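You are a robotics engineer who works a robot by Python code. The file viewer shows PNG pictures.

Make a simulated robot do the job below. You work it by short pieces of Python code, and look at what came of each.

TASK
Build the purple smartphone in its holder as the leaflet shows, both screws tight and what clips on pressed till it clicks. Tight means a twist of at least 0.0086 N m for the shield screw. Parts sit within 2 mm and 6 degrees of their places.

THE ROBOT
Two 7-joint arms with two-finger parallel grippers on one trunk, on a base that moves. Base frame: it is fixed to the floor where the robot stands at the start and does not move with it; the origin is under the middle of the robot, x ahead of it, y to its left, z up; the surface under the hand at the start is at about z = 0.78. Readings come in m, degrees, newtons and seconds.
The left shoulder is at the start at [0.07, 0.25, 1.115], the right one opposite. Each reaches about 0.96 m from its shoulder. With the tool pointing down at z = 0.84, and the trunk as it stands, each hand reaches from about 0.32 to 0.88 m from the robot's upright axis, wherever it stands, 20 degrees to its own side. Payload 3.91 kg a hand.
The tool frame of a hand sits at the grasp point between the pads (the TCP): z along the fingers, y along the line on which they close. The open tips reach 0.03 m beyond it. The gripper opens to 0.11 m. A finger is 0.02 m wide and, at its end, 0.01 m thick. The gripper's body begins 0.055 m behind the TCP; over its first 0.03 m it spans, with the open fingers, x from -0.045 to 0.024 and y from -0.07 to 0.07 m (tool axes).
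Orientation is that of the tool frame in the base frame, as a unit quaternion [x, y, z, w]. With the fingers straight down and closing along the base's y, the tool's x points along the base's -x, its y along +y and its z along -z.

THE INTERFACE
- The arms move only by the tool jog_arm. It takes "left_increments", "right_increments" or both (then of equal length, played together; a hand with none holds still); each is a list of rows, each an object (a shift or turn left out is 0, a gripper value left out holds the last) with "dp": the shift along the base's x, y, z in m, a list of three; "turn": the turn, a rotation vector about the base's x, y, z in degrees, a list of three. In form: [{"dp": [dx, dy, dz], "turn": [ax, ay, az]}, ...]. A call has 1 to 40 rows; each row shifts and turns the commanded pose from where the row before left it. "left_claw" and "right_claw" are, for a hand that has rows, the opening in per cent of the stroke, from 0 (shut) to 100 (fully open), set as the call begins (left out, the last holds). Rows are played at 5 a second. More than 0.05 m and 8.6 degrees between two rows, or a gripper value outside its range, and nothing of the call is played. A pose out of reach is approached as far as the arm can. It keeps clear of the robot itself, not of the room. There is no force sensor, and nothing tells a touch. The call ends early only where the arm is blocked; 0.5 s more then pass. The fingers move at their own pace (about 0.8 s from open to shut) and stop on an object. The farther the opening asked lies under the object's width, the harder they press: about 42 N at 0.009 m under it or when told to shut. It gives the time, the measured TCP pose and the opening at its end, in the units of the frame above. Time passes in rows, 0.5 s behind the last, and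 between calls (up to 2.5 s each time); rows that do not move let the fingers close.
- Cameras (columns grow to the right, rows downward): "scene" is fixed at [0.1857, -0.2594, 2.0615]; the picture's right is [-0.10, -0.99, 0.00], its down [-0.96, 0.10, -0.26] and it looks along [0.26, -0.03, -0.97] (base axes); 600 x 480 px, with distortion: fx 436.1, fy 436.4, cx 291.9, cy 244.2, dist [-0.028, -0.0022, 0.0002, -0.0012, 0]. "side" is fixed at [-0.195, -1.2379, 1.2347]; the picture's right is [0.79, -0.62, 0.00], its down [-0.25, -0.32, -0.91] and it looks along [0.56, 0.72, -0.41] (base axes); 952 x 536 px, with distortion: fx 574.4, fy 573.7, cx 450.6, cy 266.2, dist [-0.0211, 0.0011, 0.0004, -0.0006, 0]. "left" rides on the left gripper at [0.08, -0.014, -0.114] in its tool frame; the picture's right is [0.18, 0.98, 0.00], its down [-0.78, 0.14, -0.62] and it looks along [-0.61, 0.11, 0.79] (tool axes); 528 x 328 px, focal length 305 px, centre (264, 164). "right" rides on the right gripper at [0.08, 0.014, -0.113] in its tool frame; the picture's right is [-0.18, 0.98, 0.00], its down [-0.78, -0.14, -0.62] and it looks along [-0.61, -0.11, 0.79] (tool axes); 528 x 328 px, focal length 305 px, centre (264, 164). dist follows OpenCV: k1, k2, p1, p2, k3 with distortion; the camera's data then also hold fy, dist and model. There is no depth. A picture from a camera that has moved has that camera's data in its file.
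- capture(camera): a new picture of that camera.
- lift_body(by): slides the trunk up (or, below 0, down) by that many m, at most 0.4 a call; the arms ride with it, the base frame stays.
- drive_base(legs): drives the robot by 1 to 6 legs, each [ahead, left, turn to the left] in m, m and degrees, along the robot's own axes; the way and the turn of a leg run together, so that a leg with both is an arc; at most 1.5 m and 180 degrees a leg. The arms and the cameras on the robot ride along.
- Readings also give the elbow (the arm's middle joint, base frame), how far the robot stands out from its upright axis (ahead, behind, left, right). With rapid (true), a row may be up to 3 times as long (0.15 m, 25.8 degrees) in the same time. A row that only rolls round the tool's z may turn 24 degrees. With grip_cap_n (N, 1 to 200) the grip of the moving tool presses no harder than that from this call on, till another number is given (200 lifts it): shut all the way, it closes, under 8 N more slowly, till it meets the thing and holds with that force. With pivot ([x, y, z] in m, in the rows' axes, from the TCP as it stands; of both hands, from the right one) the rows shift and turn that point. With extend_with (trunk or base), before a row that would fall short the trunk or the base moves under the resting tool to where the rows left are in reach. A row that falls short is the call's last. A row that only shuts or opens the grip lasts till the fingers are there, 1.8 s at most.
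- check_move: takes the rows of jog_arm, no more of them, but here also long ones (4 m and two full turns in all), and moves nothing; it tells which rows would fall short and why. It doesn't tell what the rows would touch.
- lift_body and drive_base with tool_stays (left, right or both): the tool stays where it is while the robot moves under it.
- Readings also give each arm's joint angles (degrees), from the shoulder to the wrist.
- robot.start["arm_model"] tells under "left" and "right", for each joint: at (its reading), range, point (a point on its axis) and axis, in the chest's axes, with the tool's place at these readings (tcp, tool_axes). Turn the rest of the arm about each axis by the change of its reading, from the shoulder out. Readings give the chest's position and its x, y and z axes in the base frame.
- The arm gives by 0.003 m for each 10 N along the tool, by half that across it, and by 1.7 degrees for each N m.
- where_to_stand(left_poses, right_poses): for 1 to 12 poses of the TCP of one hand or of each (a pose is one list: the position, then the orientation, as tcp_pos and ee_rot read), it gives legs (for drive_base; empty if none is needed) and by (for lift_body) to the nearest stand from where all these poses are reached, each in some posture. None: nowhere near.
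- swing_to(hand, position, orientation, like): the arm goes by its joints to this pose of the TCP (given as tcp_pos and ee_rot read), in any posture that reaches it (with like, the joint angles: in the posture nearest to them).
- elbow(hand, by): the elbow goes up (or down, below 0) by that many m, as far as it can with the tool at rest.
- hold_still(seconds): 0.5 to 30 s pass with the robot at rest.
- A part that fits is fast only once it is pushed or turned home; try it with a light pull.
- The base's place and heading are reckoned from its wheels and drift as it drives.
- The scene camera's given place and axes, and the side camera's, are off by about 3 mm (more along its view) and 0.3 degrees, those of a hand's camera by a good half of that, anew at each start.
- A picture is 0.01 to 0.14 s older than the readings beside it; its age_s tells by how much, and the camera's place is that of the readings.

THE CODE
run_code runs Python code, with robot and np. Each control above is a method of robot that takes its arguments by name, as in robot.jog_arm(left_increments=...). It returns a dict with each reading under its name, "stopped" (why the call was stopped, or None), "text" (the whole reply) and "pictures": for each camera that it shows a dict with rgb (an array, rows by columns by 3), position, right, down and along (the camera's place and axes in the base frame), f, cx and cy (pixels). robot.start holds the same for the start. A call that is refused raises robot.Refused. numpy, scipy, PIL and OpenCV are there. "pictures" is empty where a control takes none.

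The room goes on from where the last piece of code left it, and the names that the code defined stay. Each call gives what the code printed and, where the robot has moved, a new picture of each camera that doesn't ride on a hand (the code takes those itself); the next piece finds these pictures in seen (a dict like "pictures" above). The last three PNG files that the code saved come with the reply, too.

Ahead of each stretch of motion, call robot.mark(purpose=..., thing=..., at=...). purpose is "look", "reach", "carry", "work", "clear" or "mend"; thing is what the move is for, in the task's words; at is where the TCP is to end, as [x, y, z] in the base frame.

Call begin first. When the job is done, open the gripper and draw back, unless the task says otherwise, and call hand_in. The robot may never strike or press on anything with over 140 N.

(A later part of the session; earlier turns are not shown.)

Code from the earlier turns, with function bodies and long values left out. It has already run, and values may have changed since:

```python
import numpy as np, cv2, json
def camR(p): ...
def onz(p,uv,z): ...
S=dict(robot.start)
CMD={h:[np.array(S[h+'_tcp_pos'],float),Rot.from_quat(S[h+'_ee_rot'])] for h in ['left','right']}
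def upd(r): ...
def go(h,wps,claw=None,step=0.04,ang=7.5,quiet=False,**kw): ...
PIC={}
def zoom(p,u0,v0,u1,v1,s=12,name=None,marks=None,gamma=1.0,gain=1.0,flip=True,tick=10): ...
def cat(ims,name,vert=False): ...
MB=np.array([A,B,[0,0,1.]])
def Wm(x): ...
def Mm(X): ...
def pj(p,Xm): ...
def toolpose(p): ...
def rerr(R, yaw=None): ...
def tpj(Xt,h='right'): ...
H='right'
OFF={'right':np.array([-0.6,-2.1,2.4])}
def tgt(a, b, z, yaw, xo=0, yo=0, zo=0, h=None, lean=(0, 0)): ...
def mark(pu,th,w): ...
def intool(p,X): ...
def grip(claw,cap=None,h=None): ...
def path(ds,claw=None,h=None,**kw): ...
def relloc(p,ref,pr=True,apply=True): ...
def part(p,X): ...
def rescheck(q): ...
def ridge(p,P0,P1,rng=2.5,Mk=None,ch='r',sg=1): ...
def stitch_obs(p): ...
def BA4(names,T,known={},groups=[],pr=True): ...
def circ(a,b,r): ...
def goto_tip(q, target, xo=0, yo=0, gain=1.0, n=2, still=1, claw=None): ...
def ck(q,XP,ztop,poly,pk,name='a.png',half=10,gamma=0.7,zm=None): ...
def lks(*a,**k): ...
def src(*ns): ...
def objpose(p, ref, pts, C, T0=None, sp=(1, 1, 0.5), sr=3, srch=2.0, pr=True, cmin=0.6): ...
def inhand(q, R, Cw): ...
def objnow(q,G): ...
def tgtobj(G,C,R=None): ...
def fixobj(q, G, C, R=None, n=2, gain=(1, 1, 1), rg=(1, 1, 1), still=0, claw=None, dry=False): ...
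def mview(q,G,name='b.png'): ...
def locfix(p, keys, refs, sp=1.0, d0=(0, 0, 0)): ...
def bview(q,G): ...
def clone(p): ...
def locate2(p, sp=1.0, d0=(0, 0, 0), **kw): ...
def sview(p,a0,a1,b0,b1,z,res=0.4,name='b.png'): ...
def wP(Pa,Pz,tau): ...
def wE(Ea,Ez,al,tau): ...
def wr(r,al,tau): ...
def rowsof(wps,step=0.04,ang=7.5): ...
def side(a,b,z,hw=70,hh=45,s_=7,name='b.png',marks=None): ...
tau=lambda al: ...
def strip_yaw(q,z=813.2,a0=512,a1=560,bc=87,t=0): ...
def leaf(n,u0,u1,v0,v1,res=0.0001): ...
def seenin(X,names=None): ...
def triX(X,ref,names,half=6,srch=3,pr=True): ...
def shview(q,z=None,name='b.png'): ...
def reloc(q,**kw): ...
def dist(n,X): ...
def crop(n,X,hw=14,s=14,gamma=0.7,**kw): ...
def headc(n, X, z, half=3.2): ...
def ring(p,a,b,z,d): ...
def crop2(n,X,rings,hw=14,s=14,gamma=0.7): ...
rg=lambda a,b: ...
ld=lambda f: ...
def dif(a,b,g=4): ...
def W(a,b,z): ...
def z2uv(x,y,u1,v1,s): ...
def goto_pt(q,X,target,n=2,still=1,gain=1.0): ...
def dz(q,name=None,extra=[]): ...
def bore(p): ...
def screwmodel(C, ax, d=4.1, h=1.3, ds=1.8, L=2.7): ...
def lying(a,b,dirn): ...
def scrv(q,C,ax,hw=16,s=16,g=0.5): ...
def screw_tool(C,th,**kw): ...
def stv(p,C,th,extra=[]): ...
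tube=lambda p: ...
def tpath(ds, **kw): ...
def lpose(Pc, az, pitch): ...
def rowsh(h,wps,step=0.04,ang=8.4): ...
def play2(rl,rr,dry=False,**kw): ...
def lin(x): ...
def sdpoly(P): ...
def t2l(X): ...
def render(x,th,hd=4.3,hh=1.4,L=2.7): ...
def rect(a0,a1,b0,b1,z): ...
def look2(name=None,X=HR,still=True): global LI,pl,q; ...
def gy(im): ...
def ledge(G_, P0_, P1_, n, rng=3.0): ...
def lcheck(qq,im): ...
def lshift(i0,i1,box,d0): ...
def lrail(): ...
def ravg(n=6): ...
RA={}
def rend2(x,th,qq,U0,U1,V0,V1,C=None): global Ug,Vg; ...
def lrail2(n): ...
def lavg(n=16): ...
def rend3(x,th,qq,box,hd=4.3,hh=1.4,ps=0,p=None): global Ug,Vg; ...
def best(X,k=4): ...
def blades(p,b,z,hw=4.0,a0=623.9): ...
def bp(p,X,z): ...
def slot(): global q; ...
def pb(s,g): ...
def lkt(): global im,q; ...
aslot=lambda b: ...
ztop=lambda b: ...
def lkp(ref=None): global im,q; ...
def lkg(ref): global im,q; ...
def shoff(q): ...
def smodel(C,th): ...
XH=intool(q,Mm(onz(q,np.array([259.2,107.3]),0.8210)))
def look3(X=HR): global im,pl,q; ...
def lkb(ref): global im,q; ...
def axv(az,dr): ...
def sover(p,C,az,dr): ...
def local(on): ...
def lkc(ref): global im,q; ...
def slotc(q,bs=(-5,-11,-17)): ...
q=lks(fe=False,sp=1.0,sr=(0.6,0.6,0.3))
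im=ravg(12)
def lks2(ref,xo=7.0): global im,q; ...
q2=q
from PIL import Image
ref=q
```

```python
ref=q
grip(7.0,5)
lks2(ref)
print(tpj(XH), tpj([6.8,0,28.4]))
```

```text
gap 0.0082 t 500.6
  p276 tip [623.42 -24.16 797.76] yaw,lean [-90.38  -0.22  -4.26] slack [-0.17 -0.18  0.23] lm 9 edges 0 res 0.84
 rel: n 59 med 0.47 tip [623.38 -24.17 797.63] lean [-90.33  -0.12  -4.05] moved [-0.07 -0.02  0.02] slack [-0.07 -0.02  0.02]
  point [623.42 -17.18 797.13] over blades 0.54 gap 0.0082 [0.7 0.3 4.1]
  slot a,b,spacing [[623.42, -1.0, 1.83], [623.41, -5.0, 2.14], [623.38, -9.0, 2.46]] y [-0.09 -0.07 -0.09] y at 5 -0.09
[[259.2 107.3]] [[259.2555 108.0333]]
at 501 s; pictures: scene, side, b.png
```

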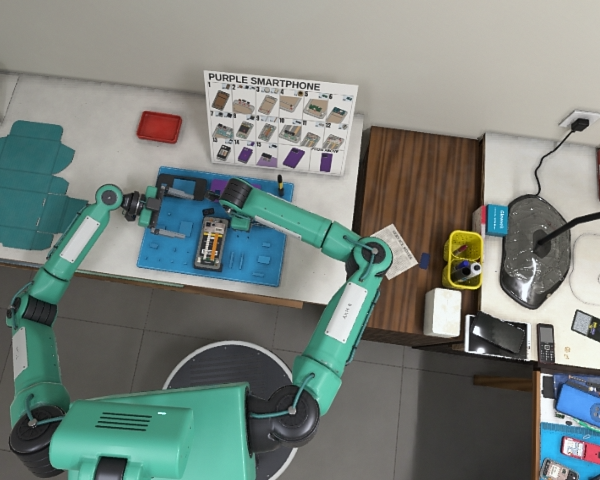

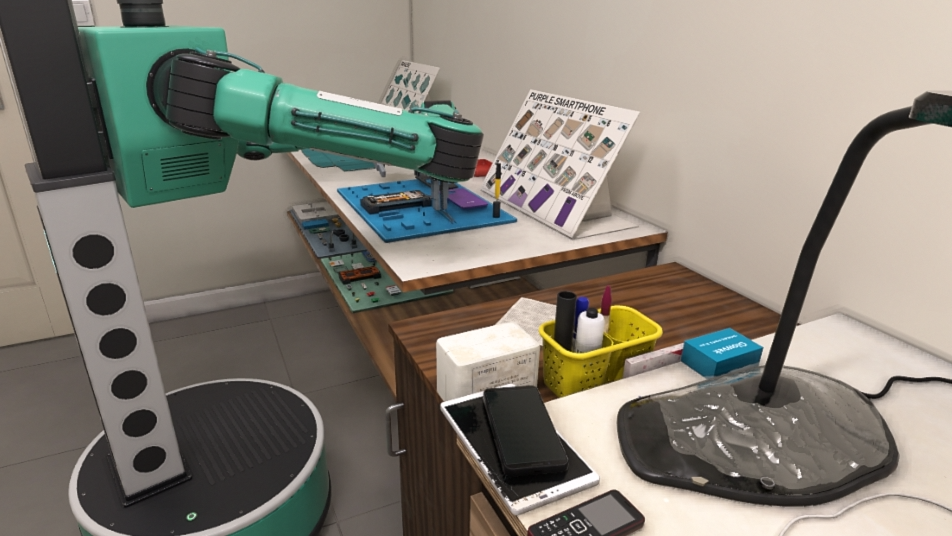

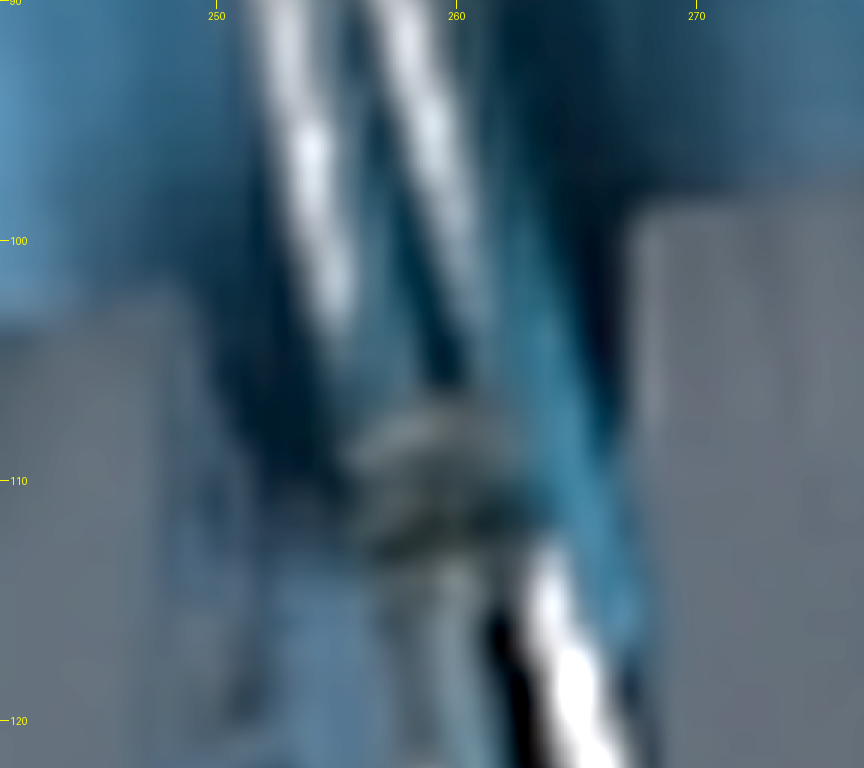

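```python
print(list(RA.keys()))
for k in list(PIC.keys()):
    if k.startswith('p') and k[1:].isdigit() and int(k[1:])>=215:
        p=PIC[k]
        try: print(k, part(p,[7,0,30]).round(1), rerr(toolpose(p)[1]).round(1), p.get('gap'))
        except Exception as e: print(k,e)
print(q.keys())
```

```text
['p212', 'p213', 'p255', 'p256', 'p257', 'p258', 'p259', 'p265']
p215 [624.4 -29.8 804.6] [-90.3  -0.2  -3.1] 0.0041
p216 [624.4 -30.  799.7] [-90.2  -0.1  -2.9] 0.0041
p217 [624.4 -30.1 798.8] [-90.2  -0.1  -2.9] 0.0041
p218 [624.3 -30.3 798.7] [-90.2  -0.1  -2.7] 0.0087
p219 [624.3 -30.  798.9] [-90.2  -0.1  -2.8] 0.0039
p220 [624.2 -30.4 804.7] [-90.2  -0.1  -2.7] 0.0039
p221 [623.9 -29.1 798.6] [-90.2  -0.1  -2.8] 0.0082
p222 [623.9 -29.2 798.8] [-90.2  -0.2  -2.7] 0.003
p223 [623.8 -29.6 802.9] [-90.2  -0.1  -2.8] 0.003
p224 [623.1 -30.3 797.7] [-90.3  -0.3  -3.1] 0.008
p225 [623.1 -30.3 797.7] [-90.2  -0.2  -3. ] 0.008
p226 [624.1 -30.3 797.6] [-90.2  -0.2  -2.7] 0.008
p227 [624.1 -30.2 798.7] [-90.3  -0.   -2.6] 0.0043
p228 [623.9 -30.5 802. ] [-90.2   0.1  -2.4] 0.0043
p229 [624.5 -33.9 804. ] [179.9   0.    0.1] 0.0083
p230 [623.4 -34.3 799.4] [180.    0.1   0.1] 0.0083
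p231 [623.4 -34.4 798.6] [180.    0.2   0.1] 0.0083
p232 [623.4 -34.4 798.6] [180.    0.1   0.1] 0.0083
p233 [623.6 -34.1 799.2] [180.    0.2   0.1] 0.0006
p234 [623.  -34.1 799.3] [179.9   0.1   0.2] 0.0029
p235 [622.8 -34.5 803.2] [179.9   0.1   0.1] 0.0014
p236 [622.8 -41.3 802.7] [-90.2  -0.3  -9.3] 0.0014
p237 [623.7 -38.7 800.1] [-89.9  -0.1  -9.3] 0.0
p238 [624.3 -31.2 799.6] [-90.   -0.3  -9.2] 0.0
p239 [624.2 -38.9 799.7] [-90.1  -0.3  -9.2] 0.0
p240 [624.1 -38.9 798.8] [-90.   -0.2  -9.2] 0.0
p241 [624.1 -38.9 798.3] [-90.   -0.2  -9.2] 0.0
p242 [624.1 -38.9 798.3] [-90.   -0.2  -9.2] 0.0
p243 [623.5 -28.9 798.2] [-90.   -0.2  -9.2] 0.0
p244 [624.  -23.3 797.5] [-89.9  -0.2  -9.1] 0.0
p245 [623.9 -18.  795.4] [-89.9  -0.3  -9. ] 0.008
p246 [623.9 -18.1 795.4] [-89.9  -0.4  -9. ] 0.0039
p247 [624.6 -17.9 798.6] [-89.9  -0.4  -9.2] 0.0039
p248 [623.5 -17.9 795.3] [-89.9  -0.4  -9. ] 0.0039
p249 [623.4 -17.9 796.3] [-89.9  -0.4  -9. ] 0.0085
p250 [624.3 -16.8 796.3] [-90.   -0.4  -9. ] 0.0085
p251 [623.2 -17.  796.3] [-90.   -0.4  -9. ] 0.0085
p252 [623.2 -16.8 796.5] [-89.9  -0.2  -8.9] 0.0039
p253 [623.1 -17.8 800.3] [-90.   -0.2  -9.1] 0.0039
p254 [599.2  52.3 819.4] [-86.2  -0.2  -5.3] 0.0039
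p255 [600.2  51.2 815.9] [-86.2  -0.2  -5.4] 0.0039
p256 [599.9  50.8 814.5] [-86.2  -0.3  -5.3] 0.0039
p257 [599.9  51.7 813.5] [-86.2  -0.3  -5.3] 0.0039
p258 [599.9  51.7 813.5] [-86.2  -0.3  -5.3] 0.0039
p259 [599.8  51.9 812.6] [-86.2  -0.4  -5.4] 0.0078
p260 [578.9 -25.9 804.4] [179.9   0.4   0.3] 0.0078
p261 [579.6 -26.2 796.7] [179.9   0.3   0.3] 0.0078
p262 [579.6 -27.4 797.9] [179.7   0.5  -0.2] 0.0041
p263 [580.  -26.1 801.9] [179.8   0.5   0. ] 0.0038
p264 [579.9 -26.3 806.2] [179.8   0.5  -0. ] 0.0038
p265 [579.7 -26.3 806.2] [179.8   0.4  -0.1] 0.0195
p266 [580.2 -26.1 802.7] [-83.2  -0.3  -8.6] 0.0073
p267 [580.  -26.5 797.8] [-83.2  -0.4  -8.6] 0.0073
p268 [580.4 -26.4 798.1] [-83.2  -0.4  -8.6] 0.0042
p269 [580.  -26.2 802.9] [-83.2  -0.5  -8.8] 0.0042
p270 [623.  -24.  801.1] [-90.3   0.1  -4.6] 0.0042
p271 [623.1 -24.2 797.9] [-90.3   0.1  -4.5] 0.0042
p272 [623.7 -18.1 797. ] [-90.3  -0.   -4.1] 0.0042
p273 [622.5 -17.4 797. ] [-90.3  -0.   -4.1] 0.0042
p274 [622.5 -17.4 797. ] [-90.3  -0.   -4.1] 0.0042
p275 [623.5 -17.2 797.1] [-90.3  -0.1  -4. ] 0.0042
p276 [623.4 -17.2 797.1] [-90.3  -0.1  -4. ] 0.0082
dict_keys(['position', 'right', 'down', 'along', 'f', 'cx', 'cy', 'age_s', 'rgb', 'tcp', 'R', 'cmd', 'gap', 'hand', 'held', 'raw', 'off', 'name', 'res', 'lo', 'eo', 'd'])
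at 501 s; pictures: none, as the robot has not moved
```

```python
ims=[zoom(PIC[k],247,96,273,122,s=14,flip=False,gamma=0.8,gain=1.4) for k in ('p221','p224','p245','p249','p251')]+[zoom(im,247,96,273,122,s=14,flip=False,gamma=0.8,gain=1.4)]
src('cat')
W=Image.new('RGB',(364*3,364*2))
for i,I in enumerate(ims): W.paste(I,((i%3)*364,(i//3)*364))
W.save('a.png')
for uv in ((259.3,110.5),(259.3,109.5)):
    print(onz(q,np.array(uv),ztop(-18)+0.85+0.65))
```

```text
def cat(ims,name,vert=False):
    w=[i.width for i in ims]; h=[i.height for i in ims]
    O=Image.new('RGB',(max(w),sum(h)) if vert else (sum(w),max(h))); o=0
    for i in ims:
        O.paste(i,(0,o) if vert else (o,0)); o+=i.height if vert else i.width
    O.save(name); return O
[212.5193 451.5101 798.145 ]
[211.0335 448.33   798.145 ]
at 501 s; pictures: a.png
```

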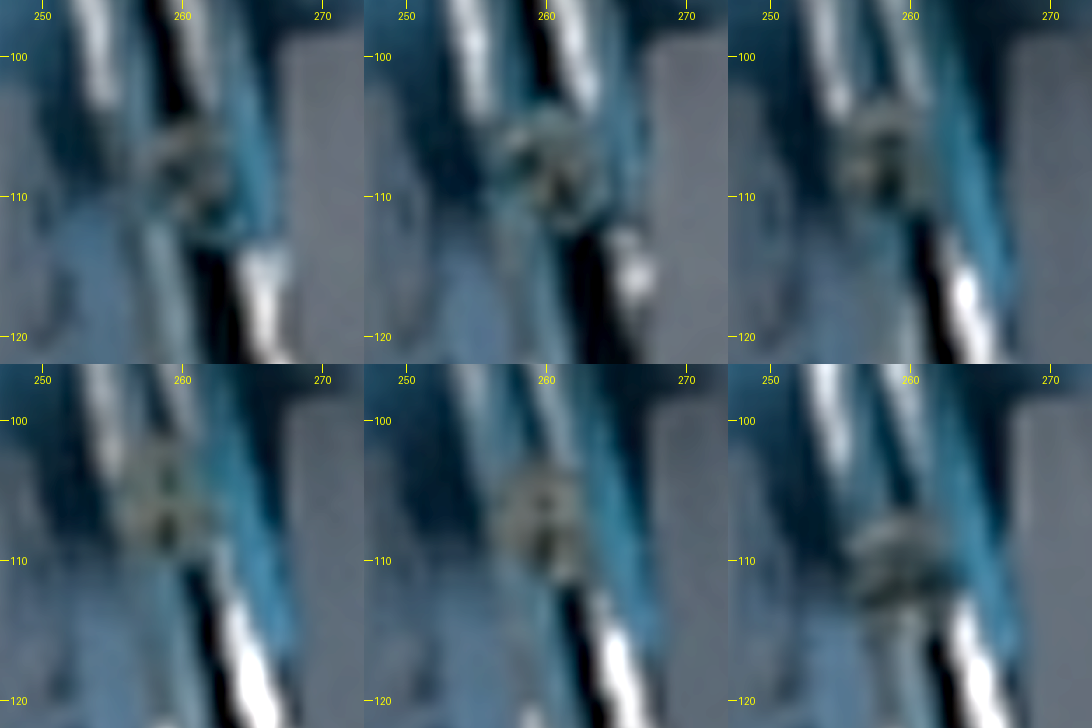

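```python
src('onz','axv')
im=ravg(40); RA[q['name']]=im
ims=[]
zt=ztop(-18)+0.85
for dr,zc in ((0,zt+1.8),(30,zt+1.5),(90,zt+0.65)):
    C=onz(q,259.4,110.0,zc) if onz.__code__.co_argcount>=4 else None
    print(C)
    ims.append(zoom(im,250,100,269,121,s=19,flip=False,gamma=0.8,gain=1.5,marks=sover(q,C,-90,dr)))
cat(ims,'a.png')
zoom(im,247,96,273,126,s=28,flip=False,gamma=0.9,gain=1.6,name='b.png');
```

```text
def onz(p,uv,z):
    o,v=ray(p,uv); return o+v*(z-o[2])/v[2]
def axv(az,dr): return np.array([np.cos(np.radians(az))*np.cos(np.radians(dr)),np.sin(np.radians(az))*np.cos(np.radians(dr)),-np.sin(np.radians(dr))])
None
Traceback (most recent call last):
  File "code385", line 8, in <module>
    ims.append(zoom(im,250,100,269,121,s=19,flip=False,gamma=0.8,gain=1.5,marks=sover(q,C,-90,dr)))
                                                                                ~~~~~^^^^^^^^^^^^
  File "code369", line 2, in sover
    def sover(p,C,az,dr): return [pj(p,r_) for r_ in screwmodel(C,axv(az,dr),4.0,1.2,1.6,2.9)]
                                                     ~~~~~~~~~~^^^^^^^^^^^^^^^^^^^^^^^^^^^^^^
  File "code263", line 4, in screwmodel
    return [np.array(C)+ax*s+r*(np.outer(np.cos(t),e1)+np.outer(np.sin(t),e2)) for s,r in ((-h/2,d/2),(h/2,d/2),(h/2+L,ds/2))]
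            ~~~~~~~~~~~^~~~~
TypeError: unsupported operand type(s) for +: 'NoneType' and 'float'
at 501 s; pictures: none, as the robot has not moved
```

```python
def onm(p,uv,z):
    pos=Mm(p['position']); v=MB@(camR(p)@np.array([(uv[0]-p['cx'])/p['f'],(uv[1]-p['cy'])/p['f'],1.])); return pos+v*(z-pos[2])/v[2]
ims=[]
for dr,zc in ((0,zt+1.8),(30,zt+1.5),(90,zt+0.65)):
    C=onm(q,(259.4,110.0),zc); print(C,intool(q,C))
    ims.append(zoom(im,250,100,269,121,s=19,flip=False,gamma=0.8,gain=1.5,marks=sover(q,C,-90,dr)))
cat(ims,'a.png')
zoom(im,247,96,273,126,s=28,flip=False,gamma=0.9,gain=1.6,name='b.png');
```

```text
[623.3318 -18.098  799.295 ] [ 5.9341 -0.0844 27.9069]
[623.2952 -18.2815 798.995 ] [ 5.7721 -0.1195 28.2192]
[623.1913 -18.8012 798.145 ] [ 5.3131 -0.2189 29.1039]
at 501 s; pictures: a.png, b.png
```

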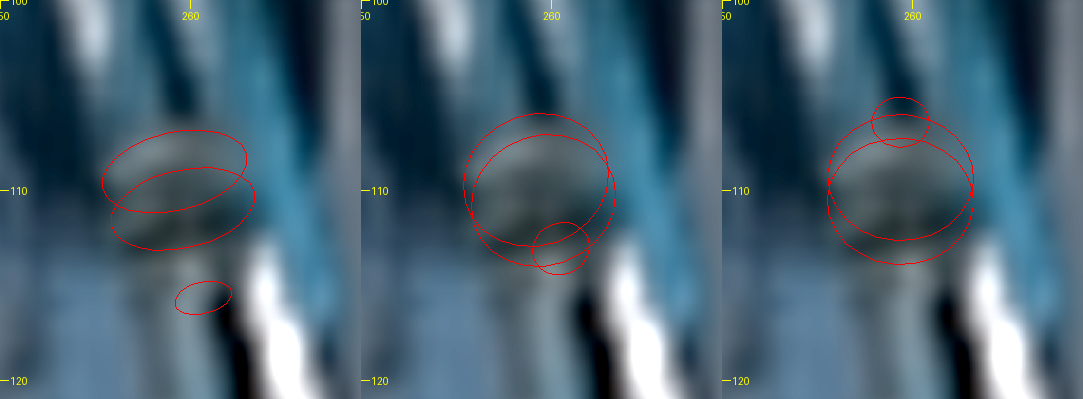

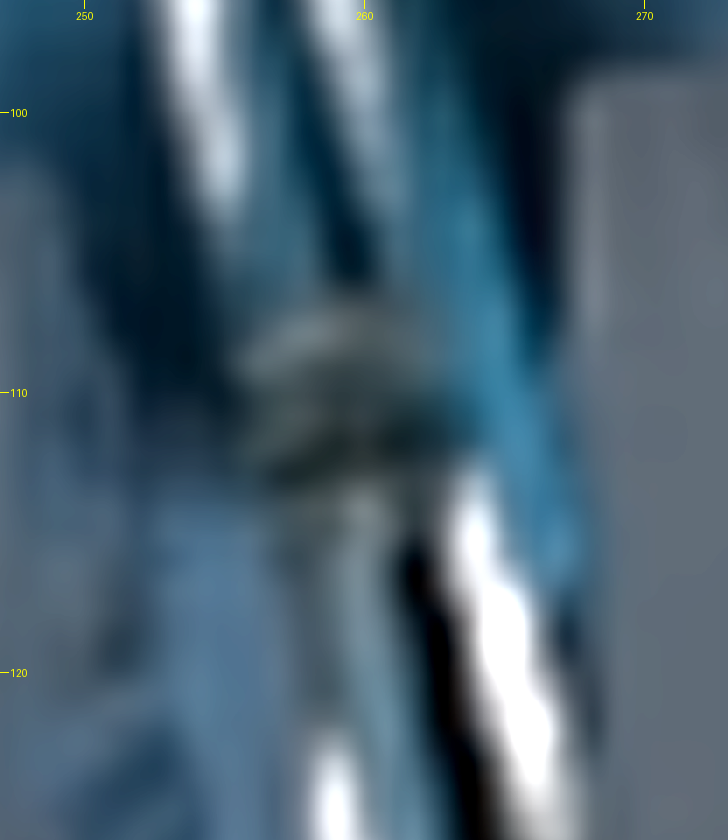

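```python
ref=q
e=part(q,[-10,0,30]); print(e)
d=np.array([623.4,-15.2,ztop(-17.5)+2.4])-e; d[0]=0; print(d)
mark('mend','second shield screw',(CMD[H][0]+Wm(d),CMD[H][1]))
path([(0,d[1]*0.3,d[2]+0.3),(0,d[1]*0.45,0),(0,d[1]*0.25,-0.3),(0,0,0)])
q=lks(fe=False,sr=(0.6,0.6,0.3)); relloc(q,ref); e=part(q,[-10,0,30]); print('edge',e.round(2),'over blades at screw',e[2]-ztop(-17.5))
im=ravg(12); uv=pj(q,np.array([623.33,-18.1,799.3])); print(uv); u,v=uv.round().astype(int)
zoom(im,u-18,v-18,u+18,v+14,s=24,flip=False,gamma=0.8,gain=1.4,name='b.png',marks=sover(q,np.array([623.33,-18.1,799.3]),-90,0));
```

```text
[623.322  -34.1403 798.3321]
[ 0.     18.9403  0.6799]
  p277 tip [623.3   -6.25 798.04] yaw,lean [-90.48  -0.3   -3.92] slack [-0.29 -1.2  -0.16] lm 7 edges 0 res 0.4
 rel: n 57 med 3.8 tip [623.28  -6.12 798.06] lean [-90.34  -0.25  -3.48] moved [-0.1  18.04  0.44] slack [-0.1  -0.9  -0.24]
edge [623.22 -16.1  798.67] over blades at screw 2.058224671861012
[265.9099 137.1599]
at 503 s; pictures: scene, side, b.png
```

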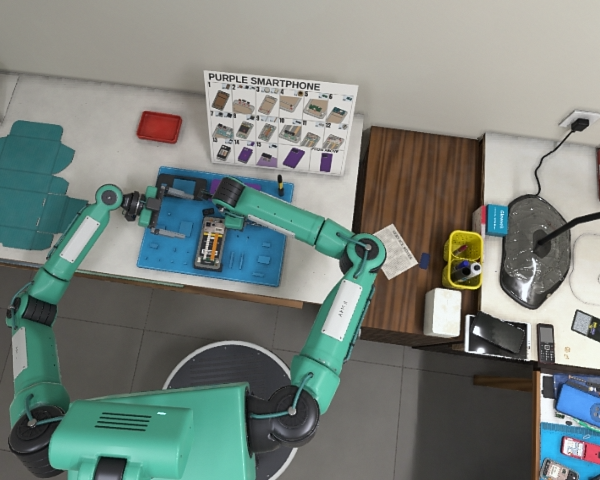

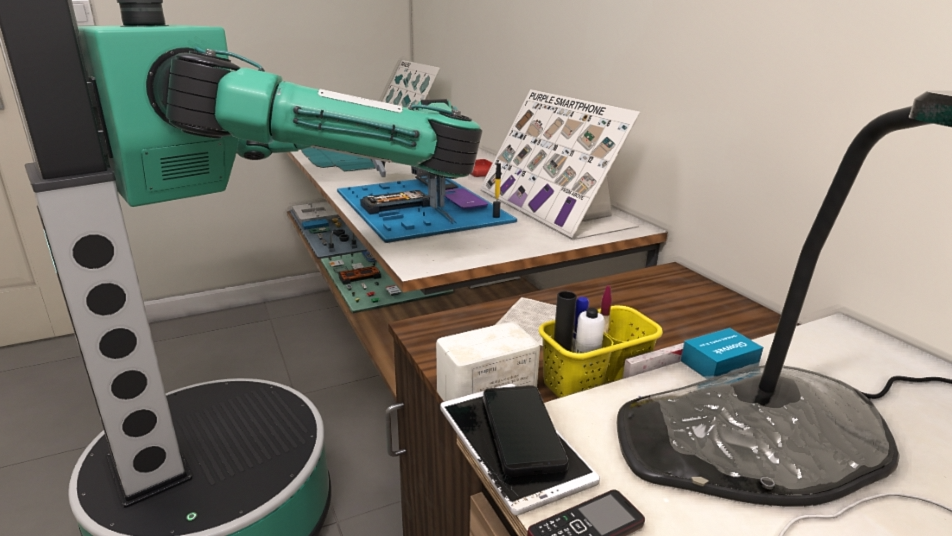

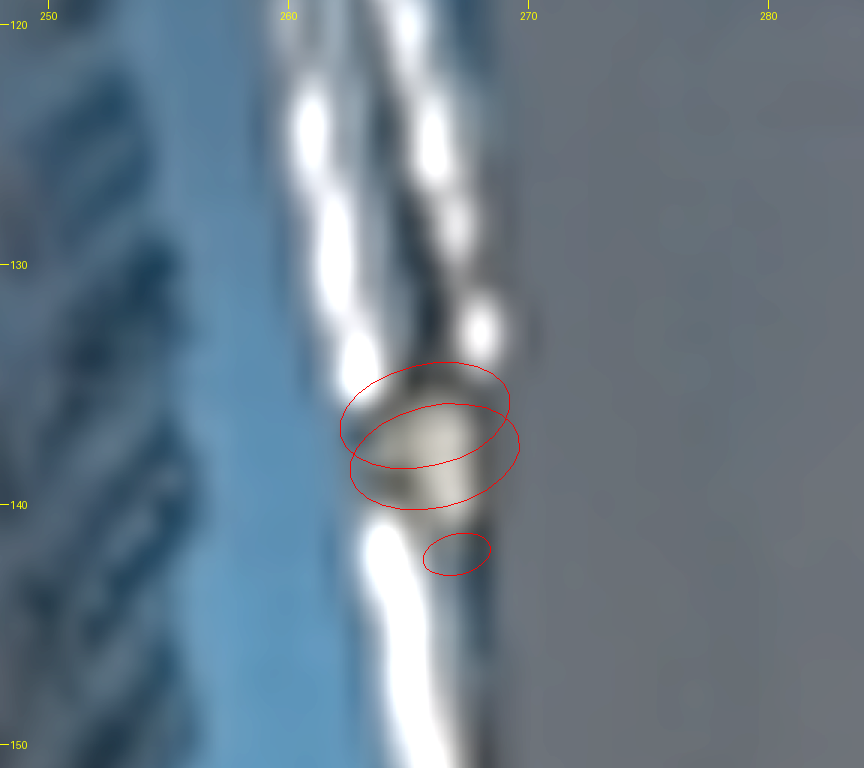

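```python
ref=q
grip(0,5)
path([(0,-0.8,0.5),(0,-1.2,0.1),(0,-1.4,0.1),(0,-1.6,0.1),(0,-1.0,0.1),(0,0,0)])
grip(7.0,5)
q=lks(fe=False,sr=(0.6,0.6,0.3)); relloc(q,ref); e=part(q,[-10,0,30]); print('edge',e.round(2),'over blades',e[2]-ztop(e[1]))
im=ravg(20); RA[q['name']]=im; C=np.array([623.35,-19.5,ztop(-19.5)+1.5]); uv=pj(q,C); print(uv); u,v=uv.round().astype(int)
zoom(im,u-18,v-18,u+18,v+14,s=24,flip=False,gamma=0.8,gain=1.4,name='b.png',marks=sover(q,C,-90,90));
```

```text
gap 0.0002 t 503.2
 gap 0.0071 t 505.2
  p278 tip [623.68 -12.23 798.37] yaw,lean [-90.52  -0.5   -4.12] slack [ 0.09 -1.18 -0.73] lm 9 edges 0 res 0.46
 rel: n 78 med 1.52 tip [623.7  -12.12 798.26] lean [-90.37  -0.39  -3.45] moved [ 0.43 -6.    0.2 ] slack [ 0.43  0.   -0.7 ]
edge [623.64 -22.1  798.86] over blades 1.9478937587572318
[263.6423 129.2599]
at 506 s; pictures: scene, side, b.png
```

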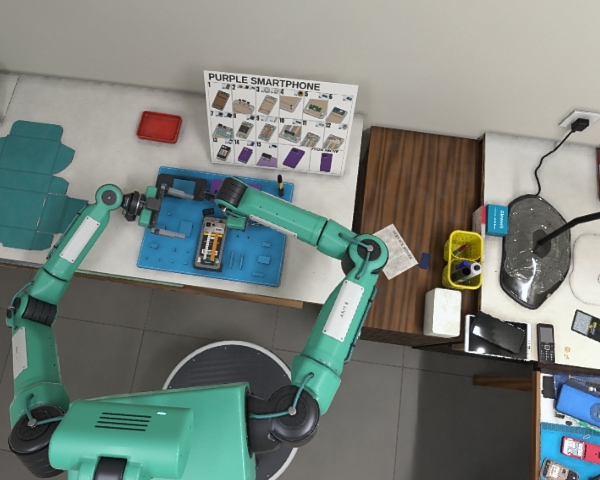

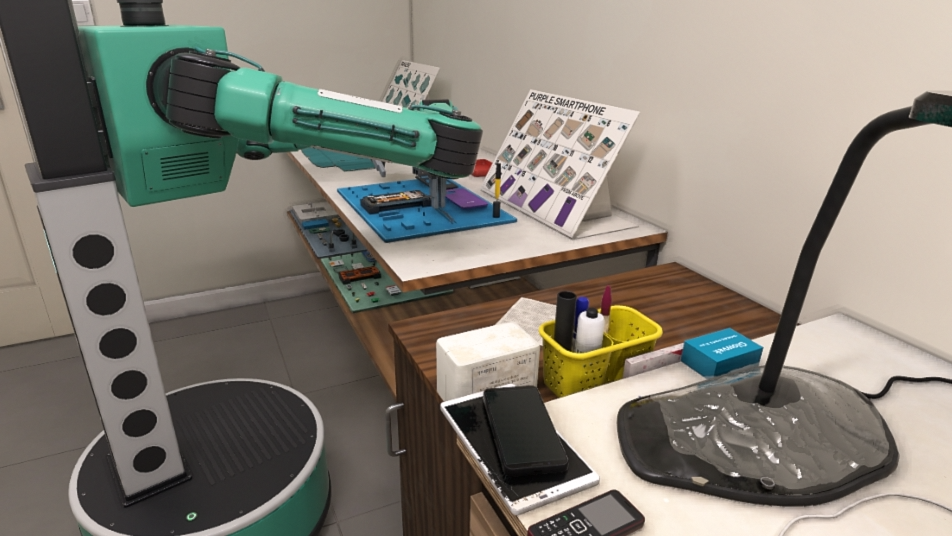

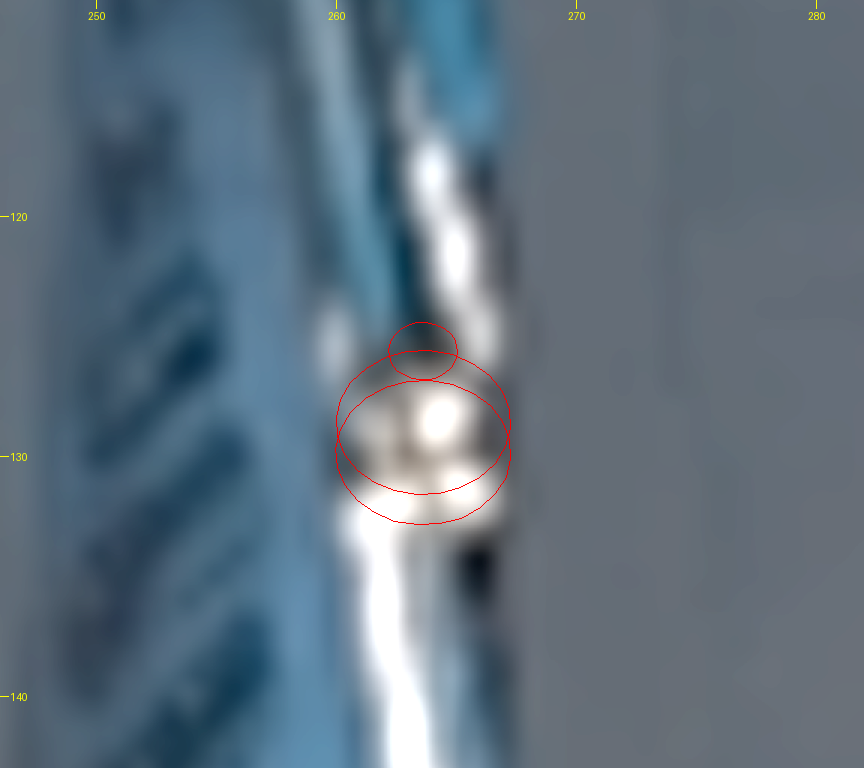

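```python
print(rerr(CMD[H][1]),OFF[H],q['d'])
SB=onm(q,(263.6,129.9),ztop(-19.6)+0.85+1.3); print(SB)
ref=q
w=tgt(623.4,-19.4,ztop(-19.4)+0.9,-90,xo=7.0,lean=(0,-8.3))
print(rerr(w[1]))
mark('mend','second shield screw',w)
go(H,[w+(0.005,),w],quiet=True)
q=lks(fe=False,sr=(0.6,0.6,0.3)); c=part(q,[7,0,30]); print('  point',c.round(2),'over blades',round(c[2]-ztop(c[1]),2)); slotc(q,(-1,-5,-9))
im=ravg(12); zoom(im,241,90,277,122,s=24,flip=False,gamma=0.8,gain=1.4,name='b.png',marks=[tpj(XH)]);
```

```text
[-90.4991   0.      -3.398 ] [ 0.9 -1.   4. ] [ 1.0135 -2.0718  3.1556]
[623.3319 -19.4612 798.9006]
[-90.     -0.     -8.271]
  p279 tip [623.71 -27.28 798.88] yaw,lean [-89.93  -0.11  -9.06] slack [ 0.31 -0.95  0.24] lm 9 edges 0 res 0.45
  point [623.7  -20.37 797.78] over blades 0.98
  slot a,b,spacing [[623.51, -1.0, 1.83], [623.49, -5.0, 2.14], [623.48, -9.0, 2.45]] y [-0.16 -0.18 -0.2 ] y at 5 -0.28
at 507 s; pictures: scene, side, b.png
```

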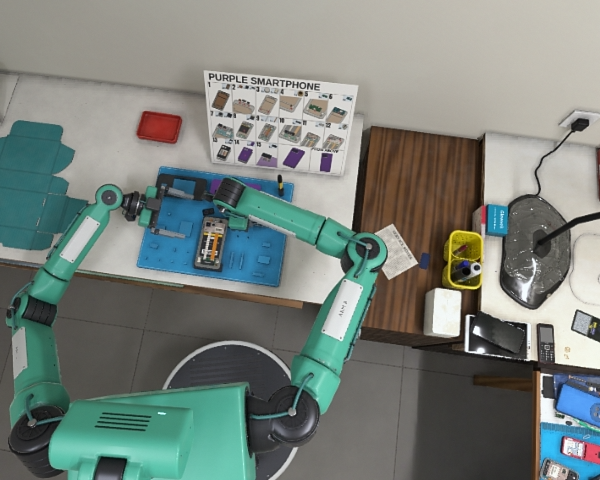

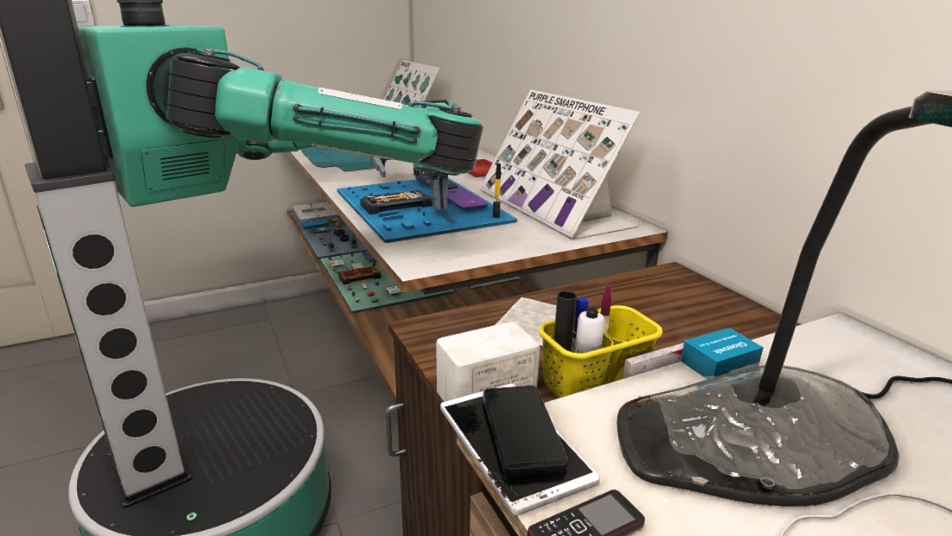

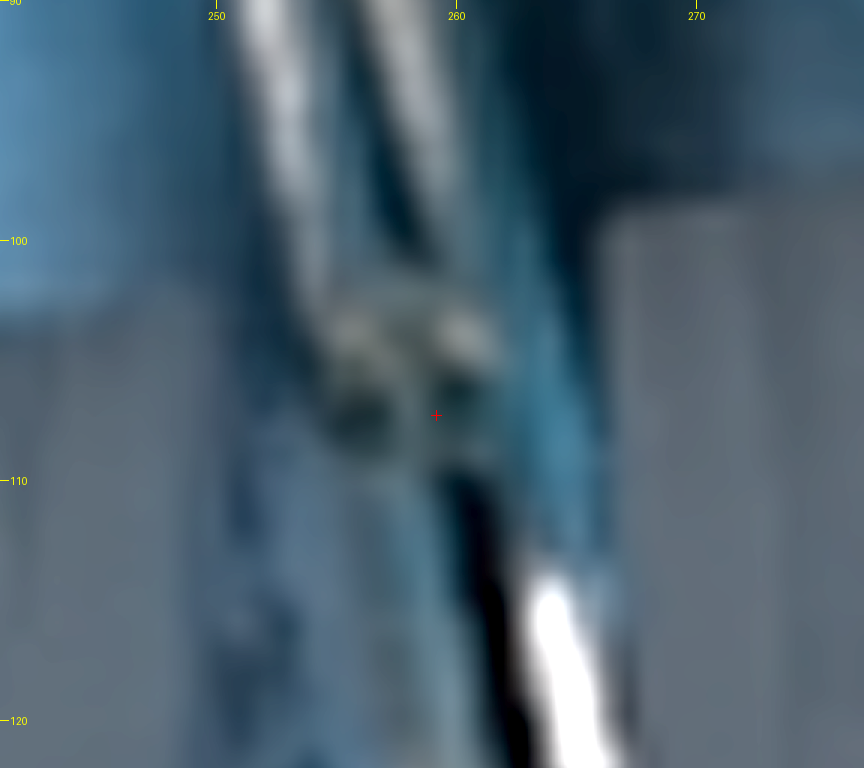

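```python
ref=q
path([(-0.05,0.4,-0.6),(-0.05,0.4,-0.62),(0,0,0)])
lks2(ref)
```

```text
p280 tip [623.42 -26.19 797.85] yaw,lean [-89.76   0.16  -8.98] slack [ 0.12 -0.67  0.42] lm 9 edges 0 res 0.66
 rel: n 60 med 0.74 tip [623.49 -26.24 797.85] lean [-89.95  -0.11  -9.1 ] moved [-0.22  1.04 -1.04] slack [-0.12  0.24  0.18]
  point [623.48 -19.33 796.73] over blades 0.0 gap 0.0071 [ 0.7 -0.4  4.5]
  slot a,b,spacing [[623.55, -1.0, 1.83], [623.52, -5.0, 2.14], [623.53, -9.0, 2.48]] y [0.09 0.06 0.06] y at 5 0.01
at 509 s; pictures: scene, side, b.png
```

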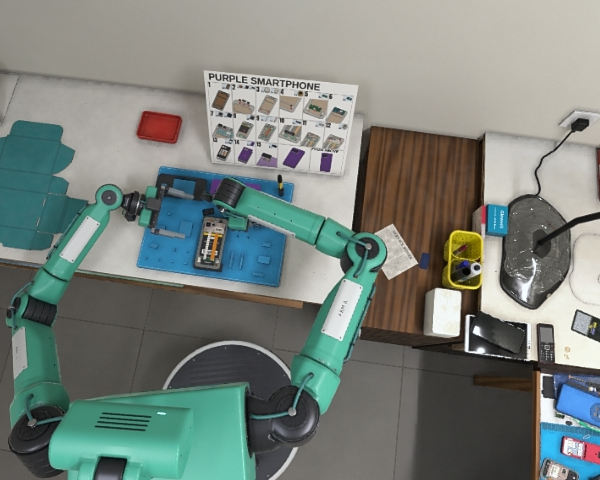

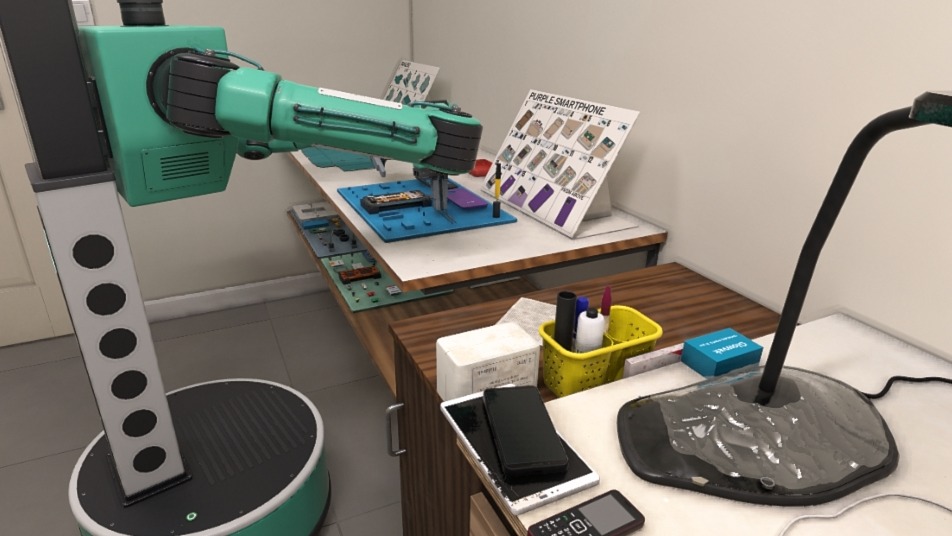

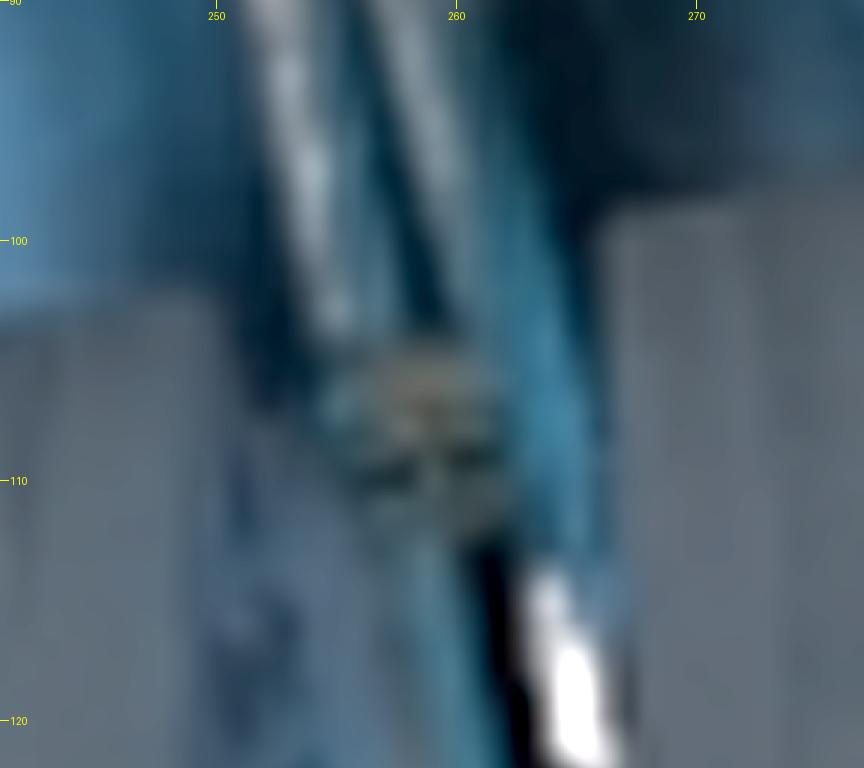

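```python
ref=q
path([(0,0,-0.22),(0,0,0)])
lks2(ref)
```

```text
p281 tip [623.45 -26.2  797.13] yaw,lean [-89.79  -0.12  -9.63] slack [ 0.15 -0.67 -0.08] lm 9 edges 0 res 1.25
 rel: n 69 med 0.6 tip [623.43 -26.26 796.89] lean [-89.94  -0.11  -9.08] moved [-0.06 -0.02 -0.96] slack [-0.06 -0.02 -0.74]
  point [623.42 -19.34 795.78] over blades -0.96 gap 0.0071 [ 1.2 -0.6  3.4]
  slot a,b,spacing [[623.53, -1.0, 1.85], [623.52, -5.0, 2.14], [623.5, -9.0, 2.47]] y [0.13 0.11 0.09] y at 5 0.02
at 510 s; pictures: scene, side, b.png
```

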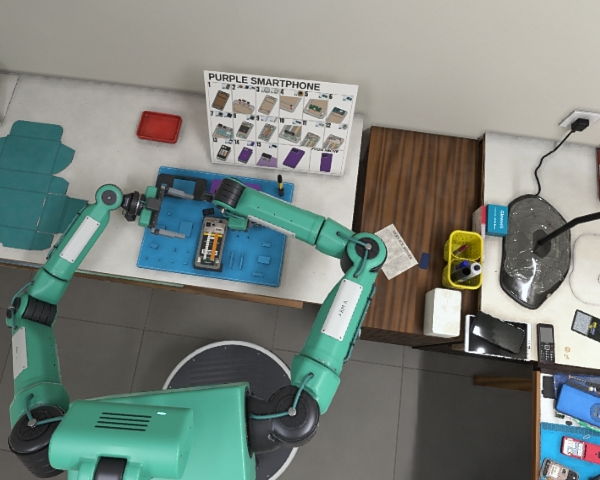

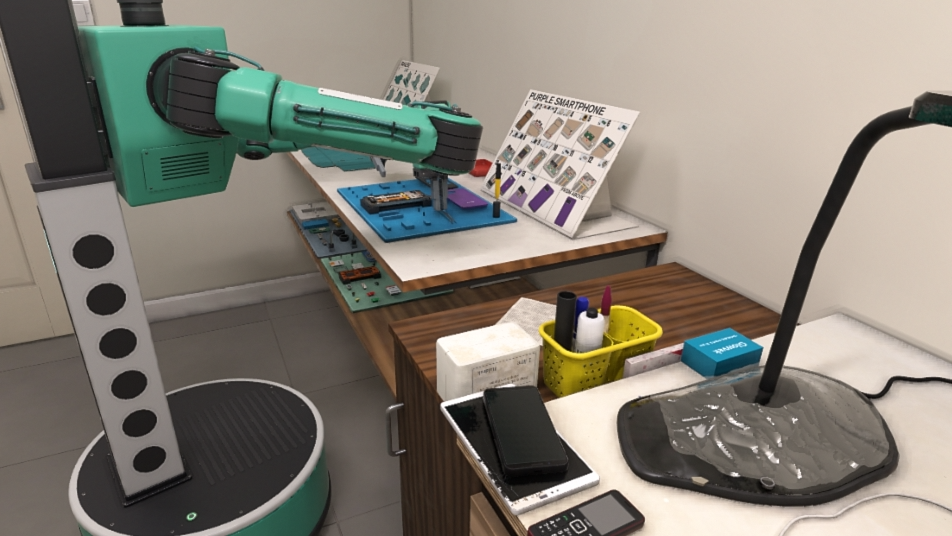

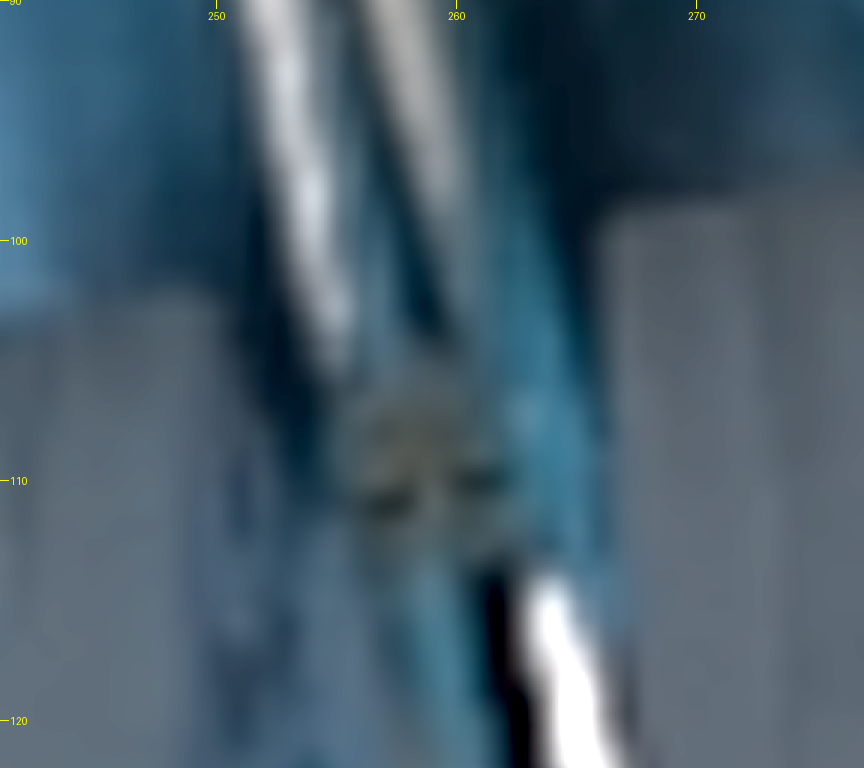

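```python
ref=q
path([(0,0,0.2),(0,0,0)])
lks2(ref)
print(S['right_joints'] if 'right_joints' in S else [k for k in S])
```

```text
p282 tip [623.44 -26.13 797.08] yaw,lean [-89.81  -0.09  -9.43] slack [ 0.14 -0.61 -0.33] lm 9 edges 0 res 1.71
 rel: n 75 med 0.31 tip [623.4  -26.19 796.94] lean [-89.93  -0.09  -9.06] moved [-0.03  0.06  0.05] slack [-0.03  0.06 -0.15]
  point [623.39 -19.28 795.83] over blades -0.9 gap 0.0071 [ 1.1 -0.5  3.2]
  slot a,b,spacing [[623.52, -1.0, 1.83], [623.49, -5.0, 2.15], [623.48, -9.0, 2.46]] y [0.15 0.12 0.1 ] y at 5 0.03
['stopped', 'text', 'clock', 'left_tcp_pos', 'left_ee_rot', 'left_finger_gap', 'left_joint angles', 'left_elbow', 'right_tcp_pos', 'right_ee_rot', 'right_finger_gap', 'right_joint angles', 'right_elbow', 'trunk travel left (down, up)', 'robot x, y, heading', 'stands out', 'chest position', 'chest axes', 'pictures', 'arm_model', "right joints allow a turn about the tool's z of", "left joints allow a turn about the tool's z of"]
at 511 s; pictures: scene, side, b.png
```

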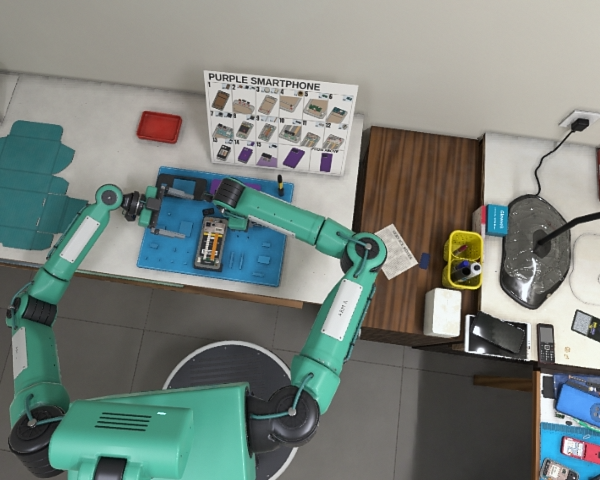

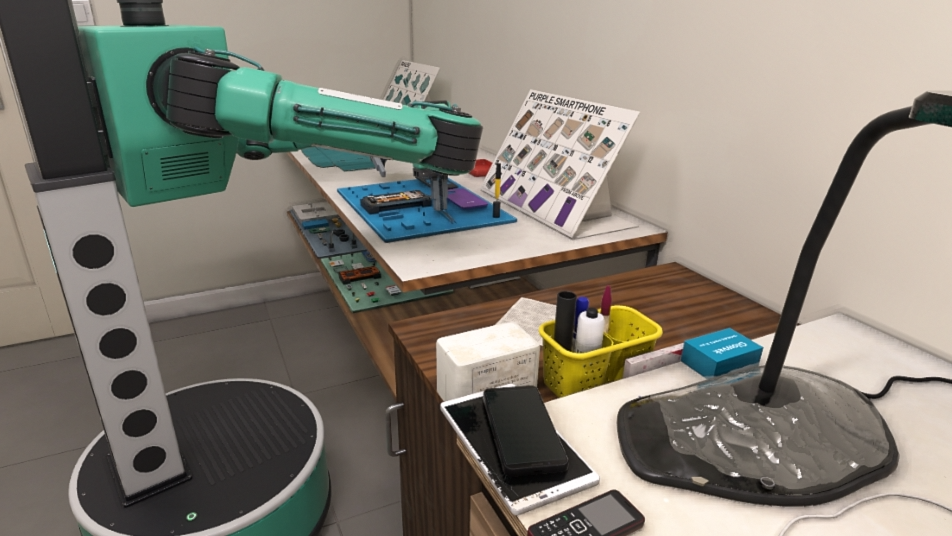

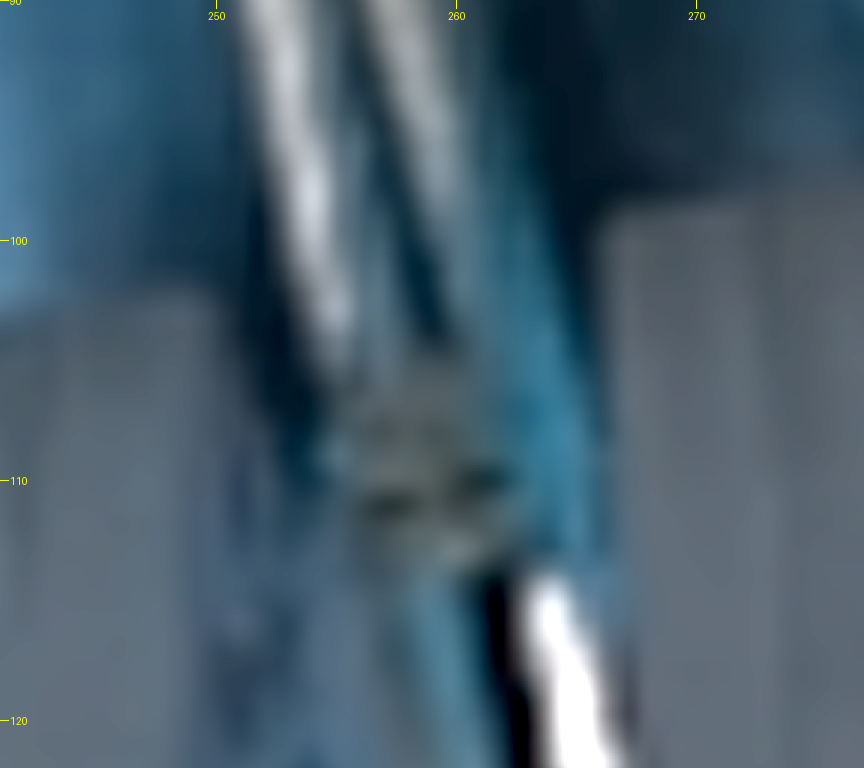

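```python
ref=q
print(S['chest position'],S['right_tcp_pos'])
try:
    r=robot.lift_body(by=0.0007); upd(r); print(r['stopped'],S['chest position'],S['right_tcp_pos'])
    for h in('left','right'): CMD[h]=(CMD[h][0]+np.array([0,0,0.0007]),CMD[h][1])
    lks2(ref)
except robot.Refused as e: print(e)
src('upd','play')
```

```text
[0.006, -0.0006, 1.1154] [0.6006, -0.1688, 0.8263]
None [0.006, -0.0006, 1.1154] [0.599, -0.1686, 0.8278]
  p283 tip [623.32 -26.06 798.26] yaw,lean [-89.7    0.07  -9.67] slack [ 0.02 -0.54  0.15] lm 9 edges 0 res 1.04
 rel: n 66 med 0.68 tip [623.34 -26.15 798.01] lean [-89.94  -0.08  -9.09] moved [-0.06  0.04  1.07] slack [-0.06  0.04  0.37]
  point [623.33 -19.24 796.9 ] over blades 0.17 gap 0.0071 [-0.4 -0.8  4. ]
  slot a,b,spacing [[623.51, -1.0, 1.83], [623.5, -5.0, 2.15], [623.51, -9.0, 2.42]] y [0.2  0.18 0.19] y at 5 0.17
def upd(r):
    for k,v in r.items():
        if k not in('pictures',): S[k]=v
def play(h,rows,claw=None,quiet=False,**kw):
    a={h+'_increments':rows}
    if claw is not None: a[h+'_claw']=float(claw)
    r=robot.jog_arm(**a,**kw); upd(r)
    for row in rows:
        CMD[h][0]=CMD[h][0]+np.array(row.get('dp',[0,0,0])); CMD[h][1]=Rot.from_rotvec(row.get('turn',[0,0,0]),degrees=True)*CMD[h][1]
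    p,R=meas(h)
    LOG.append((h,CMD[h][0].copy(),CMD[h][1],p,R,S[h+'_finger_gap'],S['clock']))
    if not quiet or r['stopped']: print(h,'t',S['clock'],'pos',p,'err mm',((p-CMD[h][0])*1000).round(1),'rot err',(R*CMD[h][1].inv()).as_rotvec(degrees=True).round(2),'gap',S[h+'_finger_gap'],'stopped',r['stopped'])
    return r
at 512 s; pictures: scene, side, b.png
```

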